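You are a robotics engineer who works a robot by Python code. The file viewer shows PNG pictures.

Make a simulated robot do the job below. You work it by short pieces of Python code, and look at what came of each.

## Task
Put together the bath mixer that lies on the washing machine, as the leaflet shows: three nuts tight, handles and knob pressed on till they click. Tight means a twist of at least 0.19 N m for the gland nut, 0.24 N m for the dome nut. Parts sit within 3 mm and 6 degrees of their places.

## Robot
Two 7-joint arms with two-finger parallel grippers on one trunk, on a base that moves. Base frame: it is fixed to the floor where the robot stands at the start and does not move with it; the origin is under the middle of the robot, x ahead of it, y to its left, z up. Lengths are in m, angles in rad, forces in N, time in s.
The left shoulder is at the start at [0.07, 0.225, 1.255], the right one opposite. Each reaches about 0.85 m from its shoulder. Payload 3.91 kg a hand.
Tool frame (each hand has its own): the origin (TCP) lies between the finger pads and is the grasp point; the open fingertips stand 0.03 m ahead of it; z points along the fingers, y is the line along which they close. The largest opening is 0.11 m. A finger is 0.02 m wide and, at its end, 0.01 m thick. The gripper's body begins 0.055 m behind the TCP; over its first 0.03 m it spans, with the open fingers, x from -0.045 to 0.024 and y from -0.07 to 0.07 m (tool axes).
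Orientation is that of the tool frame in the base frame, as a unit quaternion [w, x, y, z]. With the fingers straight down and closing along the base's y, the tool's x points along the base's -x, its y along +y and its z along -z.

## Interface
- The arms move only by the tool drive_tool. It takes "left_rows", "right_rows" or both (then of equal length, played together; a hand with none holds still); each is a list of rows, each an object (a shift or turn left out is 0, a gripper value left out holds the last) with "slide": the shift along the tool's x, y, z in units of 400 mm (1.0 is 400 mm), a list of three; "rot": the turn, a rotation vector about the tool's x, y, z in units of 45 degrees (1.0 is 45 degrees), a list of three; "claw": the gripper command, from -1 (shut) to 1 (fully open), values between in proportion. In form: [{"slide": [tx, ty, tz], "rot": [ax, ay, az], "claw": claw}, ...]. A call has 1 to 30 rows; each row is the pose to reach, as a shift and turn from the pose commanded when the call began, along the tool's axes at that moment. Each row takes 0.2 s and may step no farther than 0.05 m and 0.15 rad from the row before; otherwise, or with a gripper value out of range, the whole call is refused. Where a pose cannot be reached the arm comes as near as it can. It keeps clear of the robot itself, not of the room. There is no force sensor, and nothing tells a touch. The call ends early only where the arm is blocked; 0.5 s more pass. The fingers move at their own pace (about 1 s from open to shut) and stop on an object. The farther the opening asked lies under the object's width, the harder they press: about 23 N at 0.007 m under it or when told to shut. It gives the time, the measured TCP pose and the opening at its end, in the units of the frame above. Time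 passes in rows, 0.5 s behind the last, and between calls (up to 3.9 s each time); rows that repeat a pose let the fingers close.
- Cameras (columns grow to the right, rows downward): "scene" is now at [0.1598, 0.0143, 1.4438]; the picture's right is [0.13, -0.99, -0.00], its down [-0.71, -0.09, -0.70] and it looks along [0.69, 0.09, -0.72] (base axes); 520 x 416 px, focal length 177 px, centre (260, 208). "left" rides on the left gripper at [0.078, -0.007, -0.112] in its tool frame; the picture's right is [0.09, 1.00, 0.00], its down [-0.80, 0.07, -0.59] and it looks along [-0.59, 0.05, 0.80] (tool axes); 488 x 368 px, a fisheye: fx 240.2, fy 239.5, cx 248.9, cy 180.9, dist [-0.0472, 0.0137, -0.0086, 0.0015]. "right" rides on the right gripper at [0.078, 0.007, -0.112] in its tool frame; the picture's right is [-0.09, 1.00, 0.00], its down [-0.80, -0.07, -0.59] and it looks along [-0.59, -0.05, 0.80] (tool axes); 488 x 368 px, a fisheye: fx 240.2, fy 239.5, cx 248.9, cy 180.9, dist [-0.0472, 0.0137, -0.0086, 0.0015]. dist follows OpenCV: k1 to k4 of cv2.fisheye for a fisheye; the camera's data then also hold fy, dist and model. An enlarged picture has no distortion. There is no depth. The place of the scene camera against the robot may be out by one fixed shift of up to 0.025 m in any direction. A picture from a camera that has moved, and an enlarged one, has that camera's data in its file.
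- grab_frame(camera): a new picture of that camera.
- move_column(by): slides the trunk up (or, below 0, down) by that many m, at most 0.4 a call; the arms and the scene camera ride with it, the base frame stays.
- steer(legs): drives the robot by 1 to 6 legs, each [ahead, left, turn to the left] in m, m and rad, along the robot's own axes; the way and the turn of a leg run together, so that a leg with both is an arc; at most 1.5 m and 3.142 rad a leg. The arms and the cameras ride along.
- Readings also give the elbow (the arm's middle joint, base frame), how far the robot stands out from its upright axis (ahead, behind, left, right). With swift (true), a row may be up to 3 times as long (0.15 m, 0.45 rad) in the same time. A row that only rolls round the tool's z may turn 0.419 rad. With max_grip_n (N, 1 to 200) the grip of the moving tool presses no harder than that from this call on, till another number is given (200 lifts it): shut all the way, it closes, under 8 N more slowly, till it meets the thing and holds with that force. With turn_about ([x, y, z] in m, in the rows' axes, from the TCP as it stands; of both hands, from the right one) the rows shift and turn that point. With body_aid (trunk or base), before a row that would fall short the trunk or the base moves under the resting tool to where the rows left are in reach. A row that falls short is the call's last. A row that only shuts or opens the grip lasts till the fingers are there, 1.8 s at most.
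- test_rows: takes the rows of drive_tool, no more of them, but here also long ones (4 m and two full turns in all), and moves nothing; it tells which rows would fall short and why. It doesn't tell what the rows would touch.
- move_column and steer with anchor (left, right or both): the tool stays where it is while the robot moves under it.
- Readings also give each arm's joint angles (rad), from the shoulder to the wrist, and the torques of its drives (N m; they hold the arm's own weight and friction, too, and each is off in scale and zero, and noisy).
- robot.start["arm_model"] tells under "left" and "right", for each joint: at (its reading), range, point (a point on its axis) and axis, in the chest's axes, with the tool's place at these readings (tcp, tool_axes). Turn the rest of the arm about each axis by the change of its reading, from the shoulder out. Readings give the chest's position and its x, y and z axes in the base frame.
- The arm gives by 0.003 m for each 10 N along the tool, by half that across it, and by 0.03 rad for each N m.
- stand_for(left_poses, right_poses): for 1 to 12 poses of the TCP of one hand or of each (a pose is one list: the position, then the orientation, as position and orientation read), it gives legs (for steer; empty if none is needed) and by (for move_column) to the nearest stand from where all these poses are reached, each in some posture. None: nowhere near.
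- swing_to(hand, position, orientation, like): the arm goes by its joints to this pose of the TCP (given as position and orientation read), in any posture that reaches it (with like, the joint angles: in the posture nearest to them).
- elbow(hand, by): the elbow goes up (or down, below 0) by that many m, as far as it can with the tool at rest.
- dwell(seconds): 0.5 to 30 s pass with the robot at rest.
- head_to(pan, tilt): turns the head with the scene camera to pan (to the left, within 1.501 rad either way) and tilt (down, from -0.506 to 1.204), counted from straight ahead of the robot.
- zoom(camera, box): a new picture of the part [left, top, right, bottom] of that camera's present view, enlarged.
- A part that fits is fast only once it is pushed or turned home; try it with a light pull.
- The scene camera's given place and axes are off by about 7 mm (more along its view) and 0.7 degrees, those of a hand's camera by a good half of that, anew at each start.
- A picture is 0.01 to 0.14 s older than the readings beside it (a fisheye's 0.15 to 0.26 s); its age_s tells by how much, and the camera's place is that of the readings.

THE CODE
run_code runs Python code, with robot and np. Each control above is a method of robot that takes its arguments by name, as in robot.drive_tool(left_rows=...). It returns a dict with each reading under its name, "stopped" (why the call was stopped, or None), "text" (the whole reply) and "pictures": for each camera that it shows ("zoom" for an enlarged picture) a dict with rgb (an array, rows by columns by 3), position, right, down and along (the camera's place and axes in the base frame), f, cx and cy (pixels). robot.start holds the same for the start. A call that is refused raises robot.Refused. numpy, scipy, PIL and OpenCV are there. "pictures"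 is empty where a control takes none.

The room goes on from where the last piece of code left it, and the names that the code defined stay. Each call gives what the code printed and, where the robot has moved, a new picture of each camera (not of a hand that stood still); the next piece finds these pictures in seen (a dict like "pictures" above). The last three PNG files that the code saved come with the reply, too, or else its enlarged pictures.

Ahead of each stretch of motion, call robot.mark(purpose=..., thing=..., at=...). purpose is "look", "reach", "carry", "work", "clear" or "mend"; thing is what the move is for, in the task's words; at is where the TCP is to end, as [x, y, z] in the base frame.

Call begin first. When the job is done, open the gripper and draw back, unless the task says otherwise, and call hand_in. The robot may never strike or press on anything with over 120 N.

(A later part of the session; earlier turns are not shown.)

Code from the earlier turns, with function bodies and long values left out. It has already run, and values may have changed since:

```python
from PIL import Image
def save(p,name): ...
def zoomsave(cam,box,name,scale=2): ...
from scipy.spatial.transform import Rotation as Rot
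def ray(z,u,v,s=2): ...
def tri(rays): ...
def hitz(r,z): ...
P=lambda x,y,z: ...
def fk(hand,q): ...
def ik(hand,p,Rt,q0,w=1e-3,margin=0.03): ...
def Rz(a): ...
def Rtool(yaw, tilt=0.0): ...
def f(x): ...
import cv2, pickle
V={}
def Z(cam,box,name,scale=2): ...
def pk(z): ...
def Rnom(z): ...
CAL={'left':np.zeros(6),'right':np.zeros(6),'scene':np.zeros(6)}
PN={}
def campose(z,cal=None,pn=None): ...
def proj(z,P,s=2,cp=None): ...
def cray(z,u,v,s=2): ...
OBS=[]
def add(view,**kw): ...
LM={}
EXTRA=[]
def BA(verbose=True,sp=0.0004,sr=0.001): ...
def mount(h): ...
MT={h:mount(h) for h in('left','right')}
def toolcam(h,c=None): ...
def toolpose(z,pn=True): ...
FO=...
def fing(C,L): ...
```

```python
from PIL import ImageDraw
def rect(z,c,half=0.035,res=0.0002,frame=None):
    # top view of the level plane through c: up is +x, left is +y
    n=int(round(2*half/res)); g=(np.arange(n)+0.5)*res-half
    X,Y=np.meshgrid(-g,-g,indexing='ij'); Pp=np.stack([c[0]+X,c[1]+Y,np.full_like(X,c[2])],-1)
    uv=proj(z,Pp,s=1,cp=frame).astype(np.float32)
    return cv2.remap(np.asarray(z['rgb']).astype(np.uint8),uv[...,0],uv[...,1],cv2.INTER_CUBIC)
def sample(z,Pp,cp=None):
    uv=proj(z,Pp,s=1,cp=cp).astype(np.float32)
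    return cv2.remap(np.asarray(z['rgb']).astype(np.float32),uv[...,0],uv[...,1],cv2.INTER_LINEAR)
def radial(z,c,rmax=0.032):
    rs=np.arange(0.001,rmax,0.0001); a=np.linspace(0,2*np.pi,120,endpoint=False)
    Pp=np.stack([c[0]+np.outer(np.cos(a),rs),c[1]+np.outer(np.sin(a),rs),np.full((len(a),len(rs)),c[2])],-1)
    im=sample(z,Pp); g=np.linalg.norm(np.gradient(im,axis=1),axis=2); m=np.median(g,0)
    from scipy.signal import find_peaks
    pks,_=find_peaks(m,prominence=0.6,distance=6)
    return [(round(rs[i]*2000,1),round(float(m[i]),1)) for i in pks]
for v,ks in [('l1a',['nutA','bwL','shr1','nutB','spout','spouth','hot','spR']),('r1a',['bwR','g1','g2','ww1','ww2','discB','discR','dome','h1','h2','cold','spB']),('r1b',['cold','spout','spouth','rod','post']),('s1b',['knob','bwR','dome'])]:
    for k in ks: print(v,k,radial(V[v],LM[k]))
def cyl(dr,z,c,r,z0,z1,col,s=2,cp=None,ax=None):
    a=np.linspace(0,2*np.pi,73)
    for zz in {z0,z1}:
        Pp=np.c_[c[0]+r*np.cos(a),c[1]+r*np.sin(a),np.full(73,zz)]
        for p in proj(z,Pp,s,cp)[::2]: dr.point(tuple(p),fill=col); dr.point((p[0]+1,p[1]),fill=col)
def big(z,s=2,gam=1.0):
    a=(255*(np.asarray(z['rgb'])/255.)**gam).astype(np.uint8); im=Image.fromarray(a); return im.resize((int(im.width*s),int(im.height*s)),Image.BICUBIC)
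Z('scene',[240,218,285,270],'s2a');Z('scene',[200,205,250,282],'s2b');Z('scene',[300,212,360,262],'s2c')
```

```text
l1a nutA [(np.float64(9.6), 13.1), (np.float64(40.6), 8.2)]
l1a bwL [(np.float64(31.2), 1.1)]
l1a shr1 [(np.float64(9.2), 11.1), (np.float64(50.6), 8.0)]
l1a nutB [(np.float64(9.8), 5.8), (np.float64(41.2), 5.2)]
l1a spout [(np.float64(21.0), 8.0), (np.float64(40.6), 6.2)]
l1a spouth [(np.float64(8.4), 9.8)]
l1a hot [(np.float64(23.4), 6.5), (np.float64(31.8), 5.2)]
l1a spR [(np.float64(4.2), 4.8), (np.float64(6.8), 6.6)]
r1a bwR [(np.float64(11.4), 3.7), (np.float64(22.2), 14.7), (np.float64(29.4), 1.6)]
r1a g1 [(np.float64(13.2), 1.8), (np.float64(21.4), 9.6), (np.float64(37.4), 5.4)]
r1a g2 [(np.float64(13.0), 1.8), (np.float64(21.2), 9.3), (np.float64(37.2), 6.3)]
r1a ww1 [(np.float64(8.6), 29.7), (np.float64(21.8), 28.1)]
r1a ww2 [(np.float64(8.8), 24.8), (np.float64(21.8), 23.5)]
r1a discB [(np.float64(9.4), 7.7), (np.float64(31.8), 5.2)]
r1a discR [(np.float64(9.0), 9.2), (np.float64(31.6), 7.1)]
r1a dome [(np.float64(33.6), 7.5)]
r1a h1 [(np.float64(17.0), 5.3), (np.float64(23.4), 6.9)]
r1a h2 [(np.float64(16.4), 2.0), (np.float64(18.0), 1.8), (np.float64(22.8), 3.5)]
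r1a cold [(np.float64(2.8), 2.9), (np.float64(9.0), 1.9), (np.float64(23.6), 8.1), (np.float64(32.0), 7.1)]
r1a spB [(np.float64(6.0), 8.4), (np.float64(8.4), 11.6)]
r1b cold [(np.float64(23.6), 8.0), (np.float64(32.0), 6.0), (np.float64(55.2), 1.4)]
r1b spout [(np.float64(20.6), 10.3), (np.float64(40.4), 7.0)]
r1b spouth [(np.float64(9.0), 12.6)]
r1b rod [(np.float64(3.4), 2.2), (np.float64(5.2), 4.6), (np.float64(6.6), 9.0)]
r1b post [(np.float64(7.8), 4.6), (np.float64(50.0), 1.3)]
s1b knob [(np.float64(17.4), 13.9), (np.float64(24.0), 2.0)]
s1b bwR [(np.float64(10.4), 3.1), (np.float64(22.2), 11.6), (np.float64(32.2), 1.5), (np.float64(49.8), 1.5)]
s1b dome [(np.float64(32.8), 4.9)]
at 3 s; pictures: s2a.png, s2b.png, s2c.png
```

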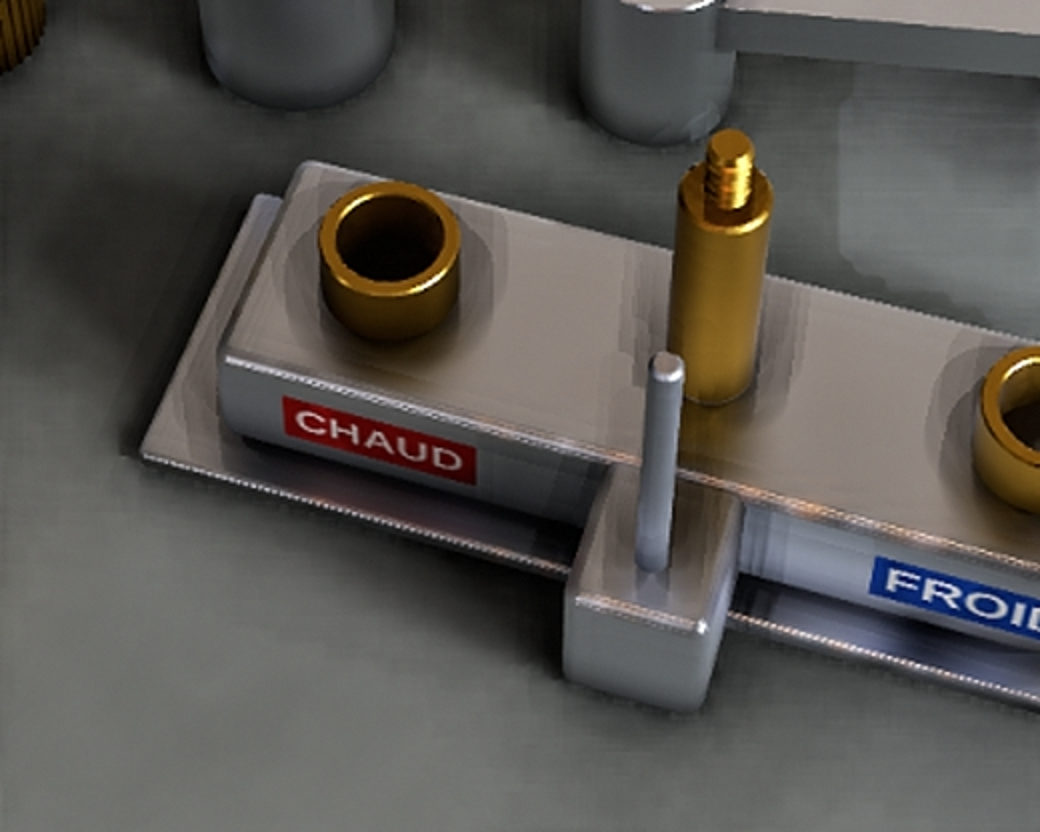

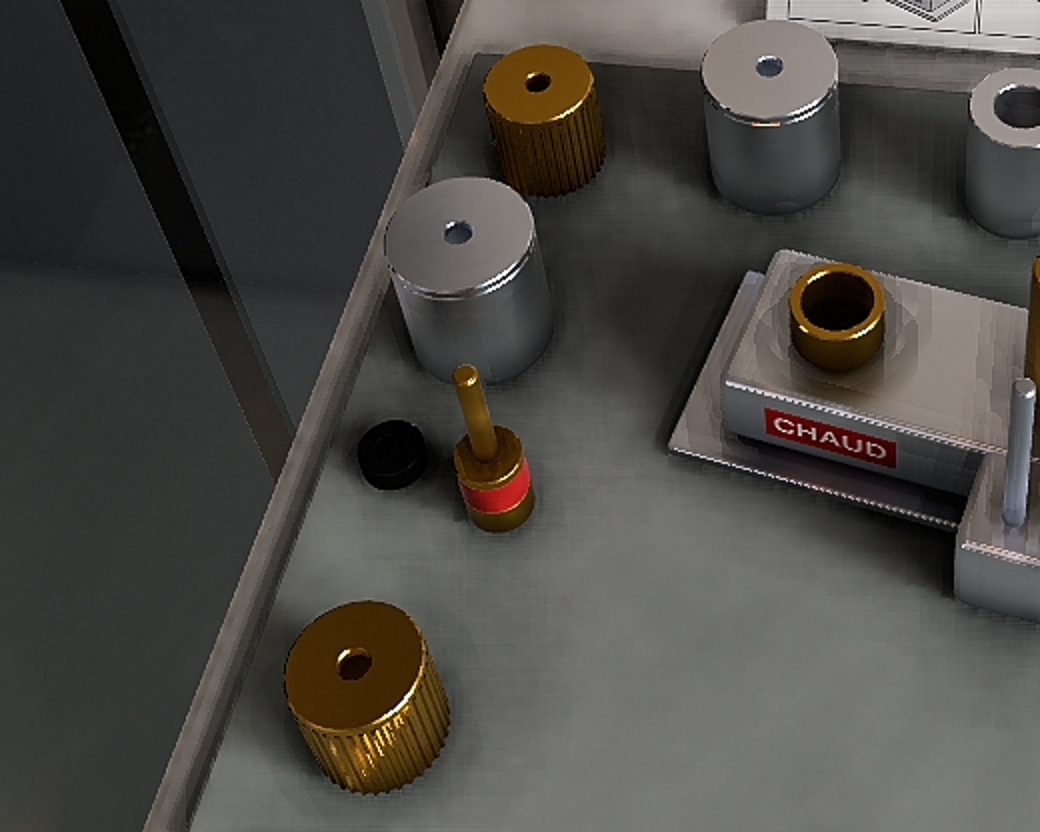

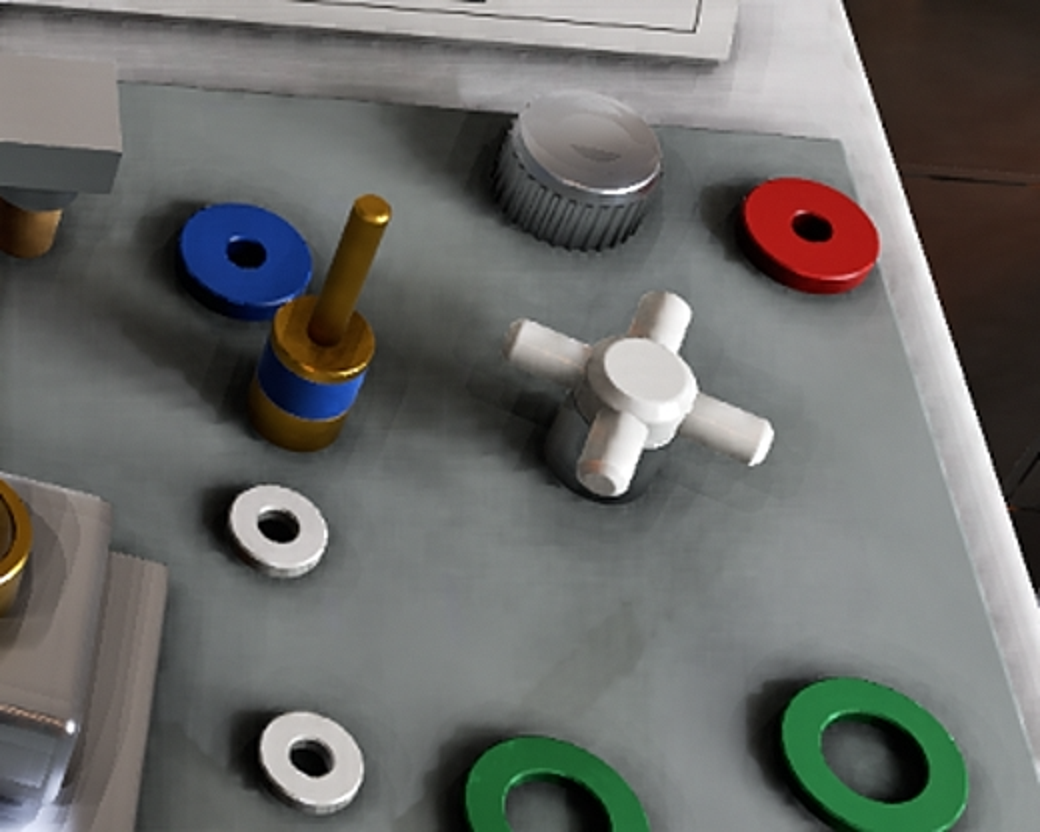

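```python
ZM=0.858
def overlay(v,items,name=None,gam=0.7):
    z=V[v]; im=big(z,2,gam); dr=ImageDraw.Draw(im)
    for c,r,zs in items:
        for zz in zs: cyl(dr,z,c,r,zz,zz,(255,0,255))
    im.save((name or v+'_o')+'.png')
L=LM
overlay('s2a',[(L['hot'],0.016,[L['hot'][2],0.898]),(L['post'],0.010,[0.898,0.963]),(L['post'],0.004,[L['post'][2]]),(L['rod'],0.0035,[L['rod'][2],0.896]),(L['shr2'],0.026,[ZM]),(L['spout'],0.0203,[ZM])])
overlay('s2c',[(L['spB'],0.011,[ZM,0.891]),(L['discB'],0.016,[ZM,L['discB'][2]]),(L['discR'],0.016,[ZM,L['discR'][2]]),(L['ww2'],0.011,[ZM,L['ww2'][2]]),(L['ww1'],0.011,[ZM,L['ww1'][2]]),(L['g2'],0.0187,[ZM,L['g2'][2]]),(L['dome'],0.018,[ZM,L['dome'][2]]),(L['h2'],0.012,[ZM])])
overlay('s1a',[(L['spR'],0.011,[ZM,0.891]),(L['nutA'],0.021,[ZM,L['nutA'][2]]),(L['nutB'],0.021,[ZM,L['nutB'][2]]),(L['bwL'],0.011,[ZM,0.867]),(L['shr1'],0.026,[ZM,L['shr1'][2]])],gam=0.5)
```

```text
at 3 s; pictures: s2a_o.png, s2c_o.png, s1a_o.png
```

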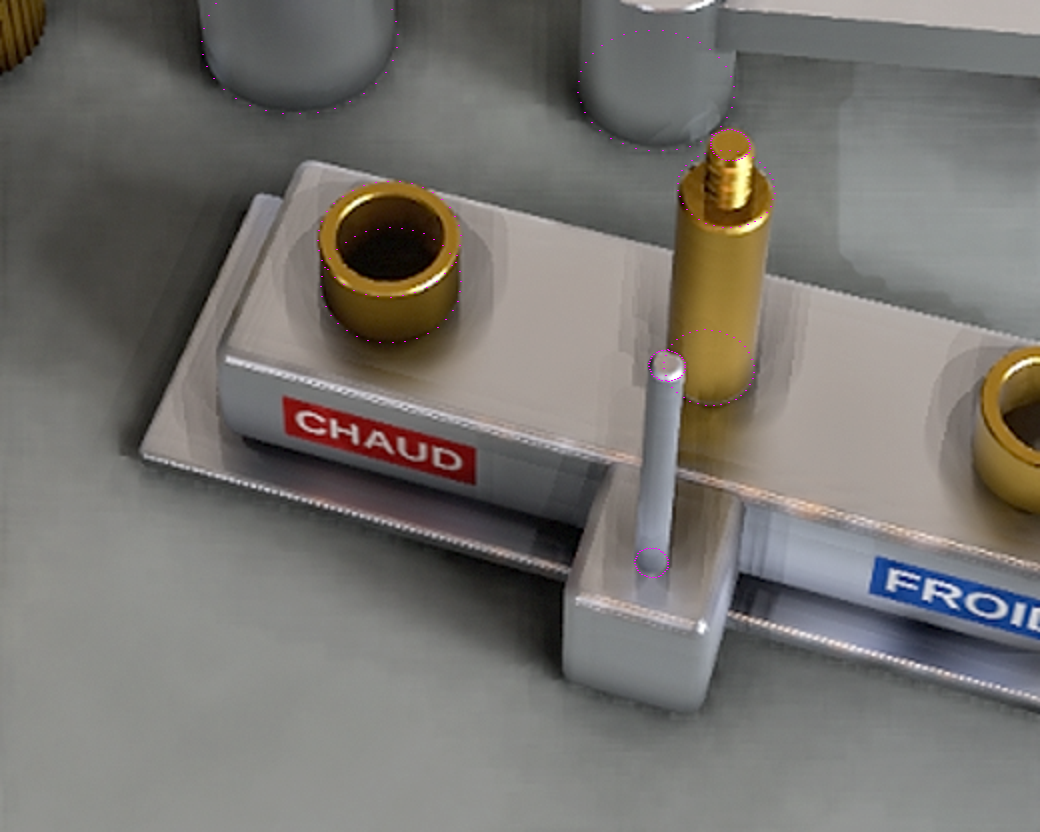

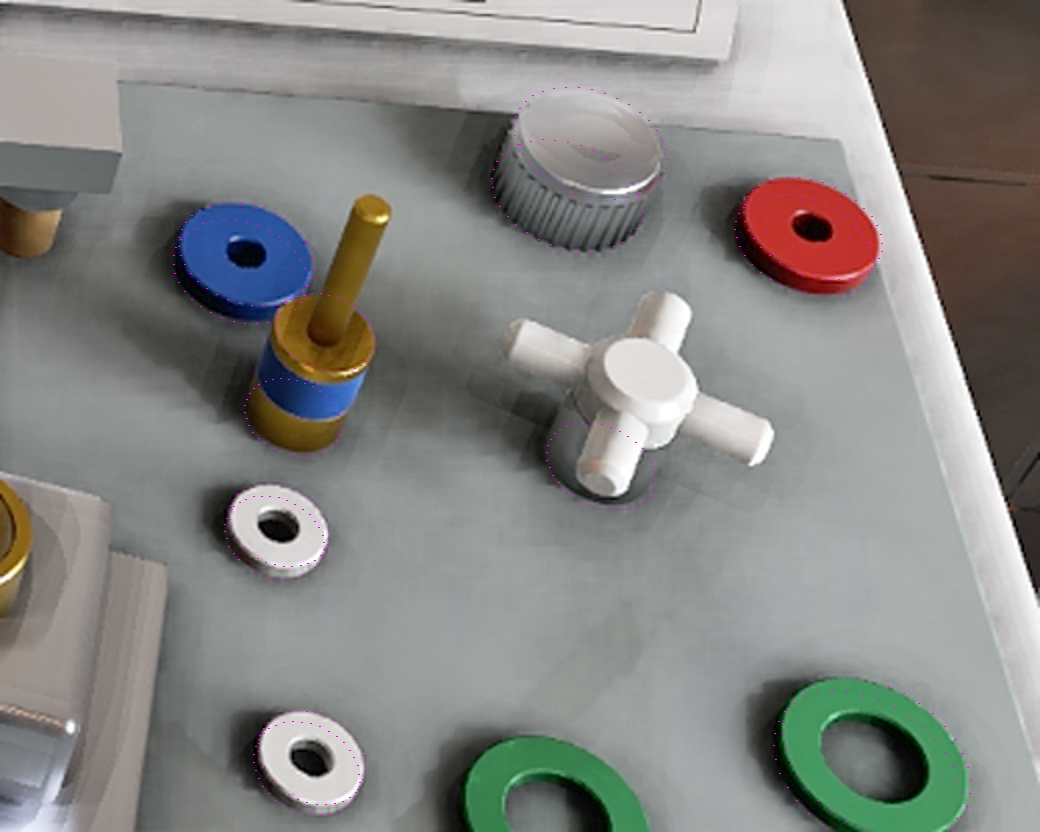

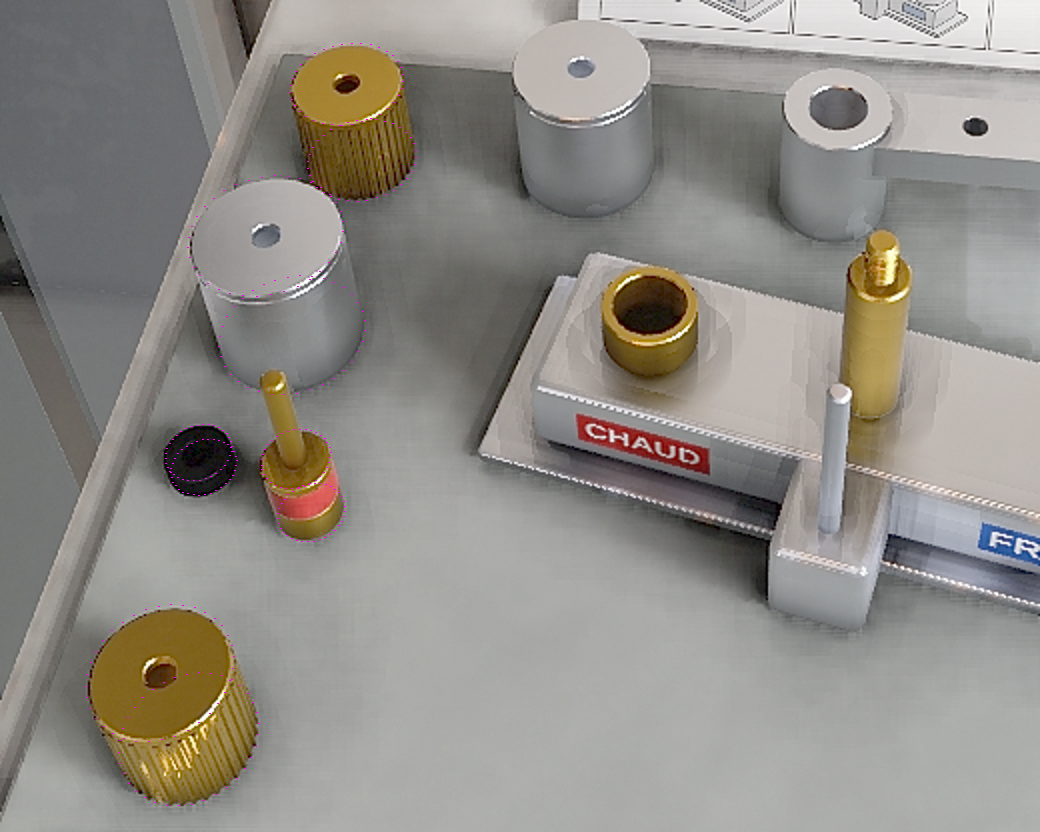

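```python
ZM=0.8582
# finger profile
o,Rc=toolcam('right'); z=V['rf1']
for u,v in [(610,203),(560,250),(475,385),(370,430),(250,590),(0,900),(0,930),(140,935)]:
    d=Rc@np.array([((u+.5)/2-z['cx'])/z['f'],((v+.5)/2-z['cy'])/z['f'],1]); print(np.round((o+d*(0.01-o[0])/d[0])*1e3,1),end=' ')
print()
def q2R(q): return Rot.from_quat([q[1],q[2],q[3],q[0]]).as_matrix()
def yaw_of(R): return np.arctan2(-R[0,1],R[1,1])
CMD={}
for h,v in (('left','l1a'),('right','r1a')):
    p,R=toolpose(V[v]); CMD[h]=dict(p=p.copy(),yaw=float(yaw_of(R)),tilt=np.zeros(3),w=0.11); print(h,p,yaw_of(R),R[:,2])
def Rc_(c): return Rot.from_rotvec(c['tilt']).as_matrix()@Rtool(c['yaw'])
def state(h): c=CMD[h]; return np.r_[c['p'],c['yaw'],c['w'],c['tilt']]
def rows_of(h,S):
    c=CMD[h];R=Rc_(c);out=[]
    for s in S:
        Rt=Rot.from_rotvec(s[5:8]).as_matrix()@Rtool(s[3])
        rv=Rot.from_matrix(R.T@Rt).as_rotvec()
        out.append(dict(slide=[float(a) for a in R.T@(s[:3]-c['p'])/0.4],rot=[float(a) for a in rv/(np.pi/4)],claw=float(np.clip(s[4]/0.055-1,-1,1))))
    return out
def path(h,pts,yaw=None,w=None,v=0.04,start=None,blend=0.03,v0=0.012,v1=0.008,yr=(0,1),wr=(0,0.8),tilt=None,nmin=1):
    """smooth rows through the corner points pts; v = largest step per row"""
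    s0=state(h) if start is None else np.array(start,float)
    P_=[s0[:3]]+[np.array(p,float) for p in pts]; D=[P_[0]]
    for i in range(1,len(P_)-1):
        a,b,c=P_[i-1],P_[i],P_[i+1]; la,lc=np.linalg.norm(a-b),np.linalg.norm(c-b)
        if la<1e-6 or lc<1e-6: continue
        A=b+(a-b)*min(blend,la*(1 if i==1 else .5))/la; C=b+(c-b)*min(blend,lc*(1 if i==len(P_)-2 else .5))/lc
        for t in np.linspace(0,1,12): D.append((1-t)**2*A+2*t*(1-t)*b+t*t*C)
    D.append(P_[-1]); D=np.array(D); sl=np.r_[0,np.cumsum(np.linalg.norm(np.diff(D,axis=0),axis=1))]; Ltot=sl[-1]
    y1=s0[3] if yaw is None else yaw; w1=s0[4] if w is None else w; t1=s0[5:8] if tilt is None else np.array(tilt,float)
    for n in range(nmin,200):
        st=np.array([min(v,v0*(1+1.2*i),v1*(1+1.2*(n-1-i))) for i in range(n)])
        if st.sum()<Ltot: continue
        fr=np.cumsum(st)/st.sum(); tt=np.arange(1,n+1)/n
        fy=np.clip((tt-yr[0])/(yr[1]-yr[0]),0,1); fy=0.5*fy+0.5*fy*fy*(3-2*fy)
        if np.abs(np.diff(np.r_[0,fy])).max()*abs(y1-s0[3])>0.145: continue
        break
    fw=np.clip((tt-wr[0])/max(wr[1]-wr[0],1e-6),0,1)
    pos=np.stack([np.interp(fr*Ltot,sl,D[:,k]) for k in range(3)],1) if Ltot>1e-9 else np.tile(P_[-1],(n,1))
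    return [np.r_[pos[i],s0[3]+fy[i]*(y1-s0[3]),s0[4]+fw[i]*(w1-s0[4]),s0[5:8]+fy[i]*(t1-s0[5:8])] for i in range(n)]
def hold(s,w,n=1):
    s=np.array(s,float).copy(); s[4]=w; return [s]*n
LOG=[]; LAST={}
def pad(S):
    n=max(len(s) for s in S.values()); return {h:list(s)+[s[-1]]*(n-len(s)) for h,s in S.items()}
def test(**S):
    S=pad(S); r=robot.test_rows(**{h+'_rows':rows_of(h,s) for h,s in S.items()}); print(r['text']); return r
def run(grip=None,quiet=False,**S):
    global LAST
    S=pad(S); n=len(next(iter(S.values()))); assert n<=30,n
    kw={h+'_rows':rows_of(h,s) for h,s in S.items()}
    if grip is not None: kw['max_grip_n']=grip
    r=robot.drive_tool(**kw); LAST=r
    for h,s in S.items():
        e=s[-1]; CMD[h]=dict(p=e[:3].copy(),yaw=float(e[3]),w=float(e[4]),tilt=e[5:8].copy())
        R=q2R(r[h+'_orientation']); dp=np.array(r[h+'_position'])-e[:3]; dr=Rot.from_matrix(R@Rc_(CMD[h]).T).as_rotvec()
        LOG.append((h,e.copy(),np.array(r[h+'_position']),R,r[h+'_width'],np.array(r[h+'_joint angles']),np.array(r[h+'_joint torques'])))
        if not quiet: print(h,'t',r['time_s'],'n',n,'cmd',e[:3],'yaw',round(np.degrees(e[3]),1),'dp',np.round(dp*1e3,1),'dr',np.round(dr*1e3,1),'w',r[h+'_width'],'\n   q',r[h+'_joint angles'],'tau',r[h+'_joint torques'],'chest z',r['chest position'][2])
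    if r['stopped']: print('STOPPED',r['stopped'],r['text'])
    return r
rad=np.radians
def at(k,z): return np.array([LM[k][0],LM[k][1],z])
TIP=0.03
SL=path('left',[at('bwL',1.03),at('bwL',0.885+TIP)],yaw=rad(-48),w=0.031,yr=(0,0.7),wr=(0,0.5),blend=0.08)
SR=path('right',[at('bwR',1.0),at('bwR',0.885+TIP)],yaw=rad(22),w=0.034,yr=(0,0.7),wr=(0,0.5),blend=0.08)
print(len(SL),len(SR)); test(left=SL,right=SR)
print(np.array(SL)[:,:5])
```

```text
[ 10.  -62.4  29.2] [ 10.  -63.8  22.5] [ 10.  -63.    5.3] [ 10.  -68.2   1. ] [ 10.  -68.2 -14.6] [ 10.  -69.1 -37.2] [ 10.  -67.9 -39.1] [ 10.  -60.5 -40. ] 
left [0.671  0.39   1.1966] 0.17081126339922365 [-0.0005 -0.0007 -1.    ]
right [ 0.7681 -0.0445  1.1888] 0.16998227417850584 [ 0.0002 -0.0028 -1.    ]
13 11
every row is in reach
[[ 0.6695  0.3877  1.1885  0.0985  0.0978]
 [ 0.6663  0.3827  1.1708 -0.0024  0.0857]
 [ 0.6615  0.375   1.1439 -0.1237  0.0735]
 [ 0.6566  0.3673  1.117  -0.2575  0.0614]
 [ 0.6519  0.3599  1.09   -0.3957  0.0492]
 [ 0.648   0.3536  1.0626 -0.5303  0.0371]
 [ 0.6449  0.3488  1.0349 -0.6532  0.031 ]
 [ 0.6427  0.3453  1.0068 -0.7565  0.031 ]
 [ 0.6413  0.3432  0.9785 -0.832   0.031 ]
 [ 0.6409  0.3425  0.9525 -0.8378  0.031 ]
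 [ 0.6409  0.3425  0.9332 -0.8378  0.031 ]
 [ 0.6409  0.3425  0.9207 -0.8378  0.031 ]
 [ 0.6409  0.3425  0.915  -0.8378  0.031 ]]
at 3 s; pictures: scene
```

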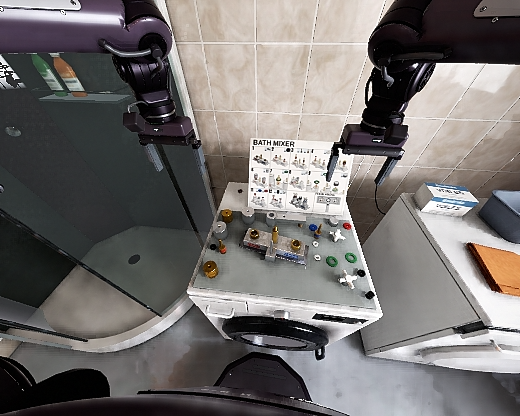

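```python
robot.mark(purpose='reach',thing='black seat washers',at=[float(a) for a in at('bwL',0.915)])
r=run(left=SL,right=SR,grip=10)
print(r.keys()); print(r['text'])
def fish(h,Pt):
    # tool-frame points to fisheye pixels
    o,R=toolcam(h); q=(np.atleast_2d(Pt)-o)@R; rr=np.hypot(q[:,0],q[:,1]); th=np.arctan2(rr,q[:,2])
    td=th*(1-0.0472*th**2+0.0137*th**4-0.0086*th**6+0.0015*th**8)
    return np.c_[248.9+240.2*td*q[:,0]/rr,180.9+239.5*td*q[:,1]/rr]
def Zt(h,name,c=(0,0,0.035),half=45,scale=2):
    u,v=fish(h,np.array(c,float))[0]; return Z(h,[max(u-half,0),max(v-half,0),min(u+half,488),min(v+half,368)],name,scale)
Zt('left','a1l',(0,0,0.04),50);Zt('right','a1r',(0,0,0.04),50)
for n in('a1l','a1r'): print(toolpose(V[n]))
```

```text
left t 6.6 n 13 cmd [0.6409 0.3425 0.915 ] yaw -48.0 dp [-2.2  0.2  1.5] dr [ 0.6  6.3 -0.9] w 0.038 
   q [1.857, 0.75, -2.21, 1.759, -1.103, 0.127, 1.532] tau [23.1, 0.46, 8.93, -0.94, 0.0, -0.16, -0.19] chest z 1.2532
right t 6.6 n 13 cmd [ 0.6971 -0.1718  0.915 ] yaw 22.0 dp [ 0.7 -0.9  0.6] dr [0.  0.  0.2] w 0.0372 
   q [1.866, 0.955, -2.201, 1.855, -1.154, 0.054, 2.215] tau [14.3, -0.47, 7.75, -0.92, -0.12, -0.1, 0.09] chest z 1.2532
dict_keys(['stopped', 'text', 'time_s', 'left_position', 'left_orientation', 'left_width', 'left_joint angles', 'left_joint torques', 'left_elbow', 'right_position', 'right_orientation', 'right_width', 'right_joint angles', 'right_joint torques', 'right_elbow', "left joints allow a turn about the tool's z of", "right joints allow a turn about the tool's z of", 'trunk travel left (down, up)', 'robot x, y, heading', 'stands out', 'chest position', 'chest axes', 'head pan, tilt', 'pictures'])
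time_s: 6.6
left_position: [0.6387, 0.3427, 0.9165]
left_orientation: [-0.003, 0.407, 0.913, -0.001]
left_width: 0.038
left_joint angles: [1.857, 0.75, -2.21, 1.759, -1.103, 0.127, 1.532]
left_joint torques: [23.1, 0.46, 8.93, -0.94, 0.0, -0.16, -0.19]
left_elbow: [0.4262, 0.4943, 1.3057]
right_position: [0.6978, -0.1727, 0.9156]
right_orientation: [0.0, -0.191, 0.982, 0.0]
right_width: 0.0372
right_joint angles: [1.866, 0.955, -2.201, 1.855, -1.154, 0.054, 2.215]
right_joint torques: [14.3, -0.47, 7.75, -0.92, -0.12, -0.1, 0.09]
right_elbow: [0.5328, -0.3804, 1.2986]
left joints allow a turn about the tool's z of: [4.538, -1.571]
right joints allow a turn about the tool's z of: [0.873, -5.236]
trunk travel left (down, up): [-0.75, 0.19]
robot x, y, heading: [0.2074, 0.0335, 0.172]
stands out: [0.54, 0.265, 0.498, 0.54]
chest position: [0.2101, 0.0317, 1.2532]
chest axes: [[0.9856, 0.169, -0.0042], [-0.169, 0.9856, 0.0002], [0.0042, 0.0005, 1.0]]
head pan, tilt: [0.131, 0.794]
(array([0.6378, 0.3422, 0.9158]), array([[-0.6682,  0.744 ,  0.0002],
       [ 0.744 ,  0.6682,  0.001 ],
       [ 0.0006,  0.0008, -1.    ]]))
(array([ 0.6956, -0.1751,  0.914 ]), array([[-0.9278, -0.3732, -0.0023],
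       [-0.3732,  0.9278, -0.0001],
       [ 0.0022,  0.0007, -1.    ]]))
at 7 s; pictures: scene, right, left, a1l.png, a1r.png
```

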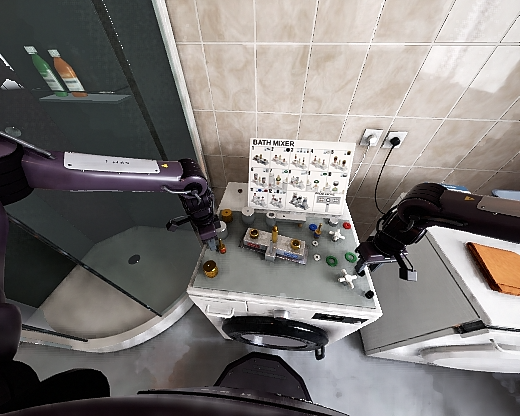

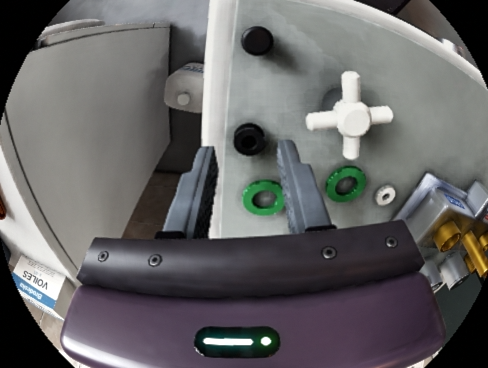

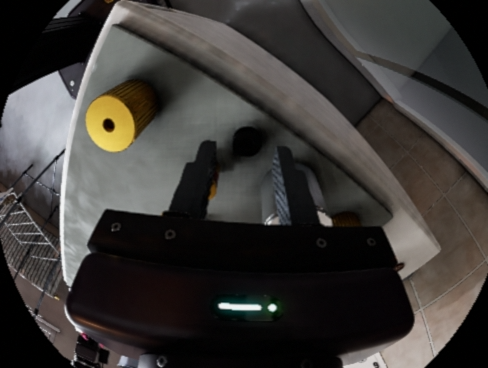

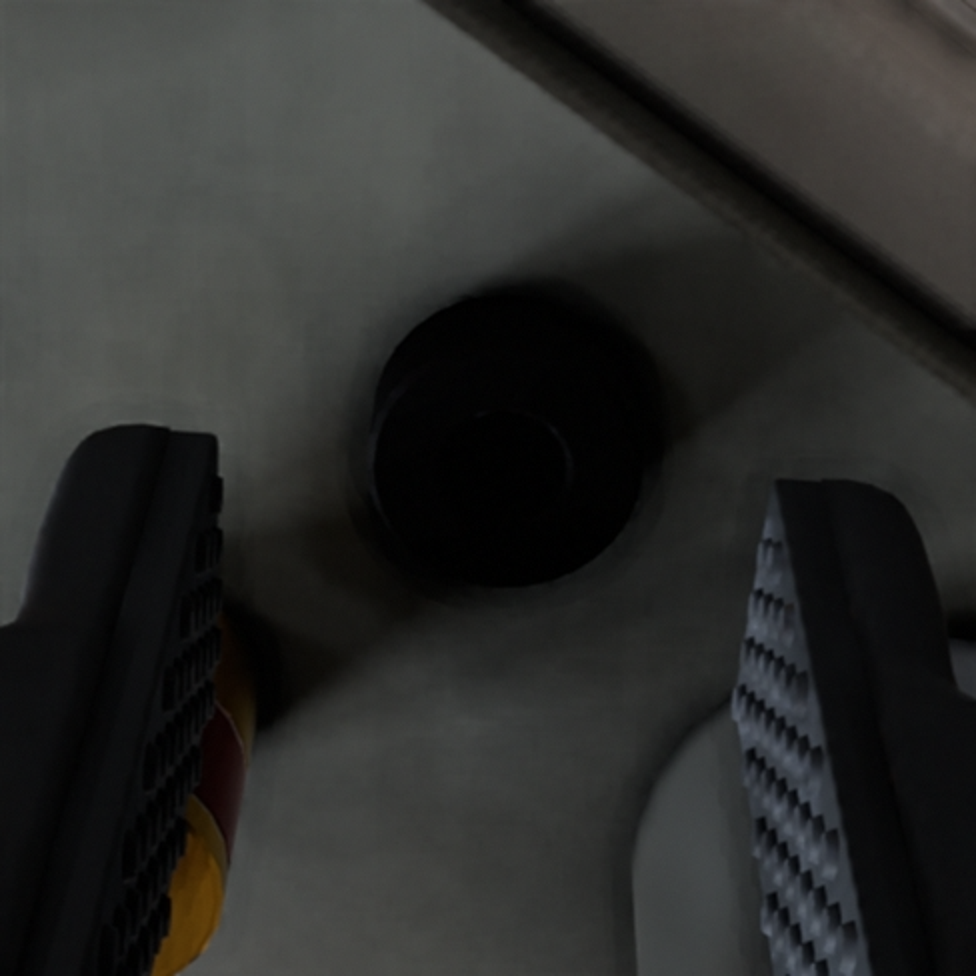

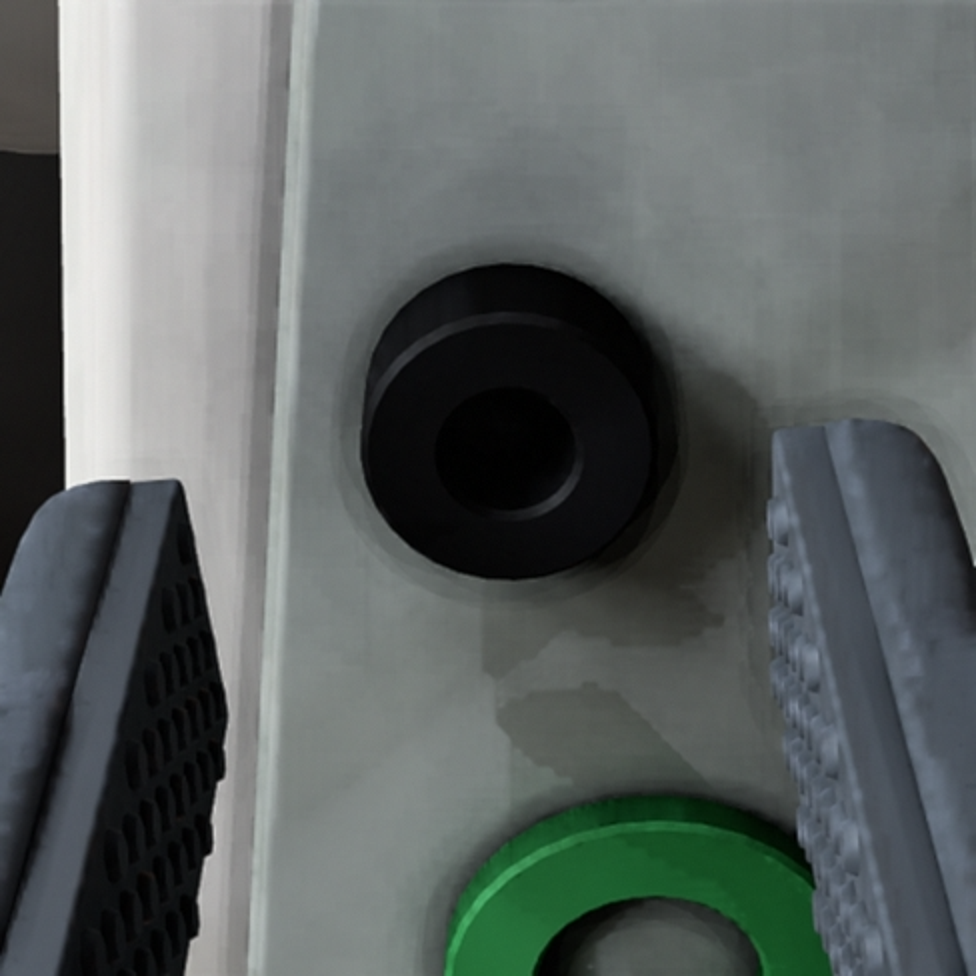

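```python
for h in('left','right'):
    for nme,src in(('drive',r['pictures']),('seen',seen),('grab',robot.grab_frame(camera=h)['pictures'])):
        if h in src:
            z=dict(src[h]);z['cam']=h;p,R=toolpose(z);print(h,nme,p,np.degrees(yaw_of(R)),R[:,2],z['age_s'])
g=robot.grab_frame(camera='left');print(g['text'],g['taken'])
print(robot.zoom(camera='left',box=[200,100,300,200])['text'])
def totool(z,u,v,axis,val):
    o,Rc=toolcam(z['cam']); d=Rc@np.array([((u+.5)/2-z['cx'])/z['f'],((v+.5)/2-z['cy'])/z['f'],1]); return o+d*(val-o[axis])/d[axis]
for v,uv in [('a1l',(217,434)),('a1l',(778,480)),('a1r',(180,480)),('a1r',(772,430))]: print(v,totool(V[v],*uv,2,0.03)*1e3)
for v,k,uv in [('a1l','bwL',(508,472)),('a1r','bwR',(508,452))]: print(hitz(cray(V[v],*uv),0.8672),LM[k])
print(seen['scene']['position'])
```

```text
left seen [0.6378 0.3422 0.9158] -48.06906609303634 [ 0.0002  0.001  -1.    ] 0.178
left grab [0.6378 0.3422 0.9158] -48.06906609303634 [ 0.0002  0.001  -1.    ] 0.178
right seen [ 0.6956 -0.1751  0.914 ] 21.91010077612958 [-0.0023 -0.0001 -1.    ] 0.212
right grab [ 0.6956 -0.1751  0.914 ] 21.91010077612958 [-0.0023 -0.0001 -1.    ] 0.212
taken 
4.58 times; it has an f, cx and cy of its own
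a1l [  9.6803 -20.064   30.    ]
a1l [ 9.5267 20.0796 30.    ]
a1r [  9.5522 -19.5409  30.    ]
a1r [ 9.6521 19.5163 30.    ]
[0.6397 0.3423 0.8672] [0.6409 0.3425 0.8658]
[ 0.6942 -0.174   0.8672] [ 0.6971 -0.1718  0.8672]
[0.3605 0.0708 1.4426]
at 7 s; pictures: 044_zoom.png
```

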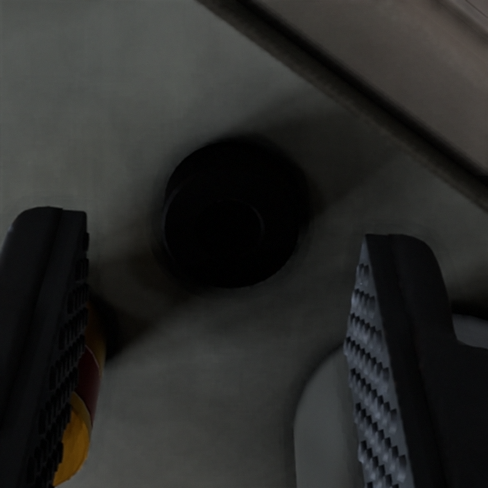

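```python
import time
def fitc(z,c,radii,win=0.0025,cp=None,gam=0.6,arc=None,it=3,ret=False):
    """centre of concentric level circles near c (in the frame of cp), by their edges"""
    c=np.array(c,float); a=np.linspace(0,2*np.pi,180,endpoint=False) if arc is None else np.linspace(arc[0],arc[1],120)
    img=255*(np.asarray(z['rgb']).astype(np.float32)/255)**gam; img=cv2.GaussianBlur(img,(0,0),0.7); radii=list(radii)
    def smp(Pp):
        uv=proj(z,Pp,s=1,cp=cp).astype(np.float32); return cv2.remap(img,uv[...,0],uv[...,1],cv2.INTER_LINEAR,borderMode=cv2.BORDER_REPLICATE)
    def grad(c,r,dr):
        Pp=np.stack([c[0]+np.outer(np.cos(a),r+dr),c[1]+np.outer(np.sin(a),r+dr),np.full((len(a),len(dr)),c[2])],-1)
        return np.linalg.norm(np.gradient(smp(Pp),axis=1),axis=2)
    best=(-1,c); g=np.arange(-win,win+1e-9,max(0.0003,win/10))
    for dx in g:
        for dy in g:
            cc=c+[dx,dy,0]; sc=sum(np.sqrt(grad(cc,r,np.array([-2e-4,0,2e-4]))[:,1]).mean() for r in radii)
            if sc>best[0]: best=(sc,cc)
    c=best[1].copy(); dr=np.arange(-7e-4,7.01e-4,5e-5)
    for _ in range(it):
        A=[];b=[];w=[]
        for j,r in enumerate(radii):
            G=grad(c,r,dr)*np.exp(-(dr/1e-3)**2); i=G.argmax(1); e=np.zeros((len(a),len(radii)));e[:,j]=1
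            A.append(np.c_[np.cos(a),np.sin(a),e]);b.append(dr[i]);w.append(np.minimum(G.max(1)/np.median(G.max(1)),1.3)*((i>0)&(i<len(dr)-1)))
        A=np.vstack(A);b=np.concatenate(b);w0=np.concatenate(w);w=w0.copy()
        for _ in range(8):
            x=np.linalg.lstsq(A*w[:,None],b*w,rcond=None)[0]; w=w0/np.sqrt(1+((A@x-b)/1.2e-4)**2)
        c[:2]+=x[:2]; radii=[r+d for r,d in zip(radii,x[2:])]
    return c,np.array(radii),float(np.median(np.abs(A@x-b)))
def Zw(h,P_,name,half=35,scale=2):
    z=dict(robot.grab_frame(camera=h)['pictures'][h]); z['cam']=h
    if h=='scene':
        u,v=proj(z,np.array(P_),s=1); W,H=520,416; hv=half*0.8
    else:
        p,R=toolpose(z); u,v=fish(h,(np.array(P_)-p)@R)[0]; W,H=488,368; hv=half
    return Z(h,[max(u-half,0),max(v-hv,0),min(u+half,W),min(v+hv,H)],name,scale)
RAD=dict(nutA=[.0048,.0204],nutB=[.0048,.0204],bwL=[.0055,.011],bwR=[.0055,.011],g1=[.0107,.0187],g2=[.0107,.0187],ww1=[.0044,.0109],ww2=[.0044,.0109],discB=[.0046,.0159],discR=[.0046,.0159],hot=[.0117,.016],cold=[.0117,.016],shr1=[.0046,.0254],shr2=[.0046,.0254],spout=[.0104,.0203],spouth=[.0043],h1=[.0085],h2=[.0085],knob=[.0087])
def tile(ims,name,cols=3,size=340):
    rows=(len(ims)+cols-1)//cols; o=Image.new('RGB',(cols*size,rows*size))
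    for i,im in enumerate(ims): o.paste(im.resize((size,size),Image.BICUBIC),((i%cols)*size,(i//cols)*size))
    o.save(name+'.png')
def showfit(z,c,radii,cp=None,half=None,label='',gam=0.6):
    half=half or max(radii)*1.4; res=half/250
    a=rect(z,c,half,res,cp); im=Image.fromarray((255*(a/255.)**gam).astype(np.uint8)); dr=ImageDraw.Draw(im); n=a.shape[0]
    for r in radii:
        for t in np.linspace(0,2*np.pi,36,endpoint=False):
            x,y=n/2-.5+r/res*np.cos(t),n/2-.5+r/res*np.sin(t); dr.ellipse([x-1.2,y-1.2,x+1.2,y+1.2],fill=(255,0,255))
    dr.text((4,4),label,fill=(255,255,0)); return im
def auto(v,k,win=0.004,sg=2.0,keep=True):
    z=V[v]; c,rr,e=fitc(z,LM[k],RAD[k],win); uv=proj(z,c)
    print(v,k,'d',np.round((c-LM[k])*1e3,2),'dia',np.round(rr*2e3,2),'err',round(e*1e3,2))
    if keep:
        OBS[:]=[o for o in OBS if not(o[0]==v and o[1]==k)]; OBS.append((v,k,uv[0],uv[1],sg))
    return showfit(z,c,rr,label=v+' '+k)
ims=[auto('a1r','bwR',sg=3),auto('a1l','bwL',sg=5)]
for k in('h1','knob','g1','g2','ww1','cold'):
    Zw('right',LM[k],'a1r_'+k,40,1); ims.append(auto('a1r_'+k,k,win=0.006,sg=3))
Zw('left',LM['nutA'],'a1l_nutA',45,1); ims.append(auto('a1l_nutA','nutA',win=0.006,sg=3))
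import os
for f_ in os.listdir('.'):
    if f_.startswith('a1') and f_.endswith('.png'): os.remove(f_)
tile(ims,'fits')
```

```text
a1r bwR d [-2.56 -2.08  0.  ] dia [11.02 21.19] err 0.07
a1l bwL d [-0.78 -0.73  0.  ] dia [10.76 21.78] err 0.12
a1r_h1 h1 d [-2.09 -1.95  0.  ] dia [17.85] err 0.05
a1r_knob knob d [-3.08 -1.92  0.  ] dia [17.69] err 0.05
a1r_g1 g1 d [-2.94 -3.43  0.  ] dia [20.69 37.38] err 0.05
a1r_g2 g2 d [-3.78 -2.83  0.  ] dia [20.76 37.3 ] err 0.05
a1r_ww1 ww1 d [-2.68 -3.41  0.  ] dia [ 8.52 21.85] err 0.05
a1r_cold cold d [-3.34 -4.31  0.  ] dia [23.51 31.63] err 0.13
a1l_nutA nutA d [-0.96  0.45  0.  ] dia [10.03 39.48] err 0.06
at 7 s; pictures: fits.png
```

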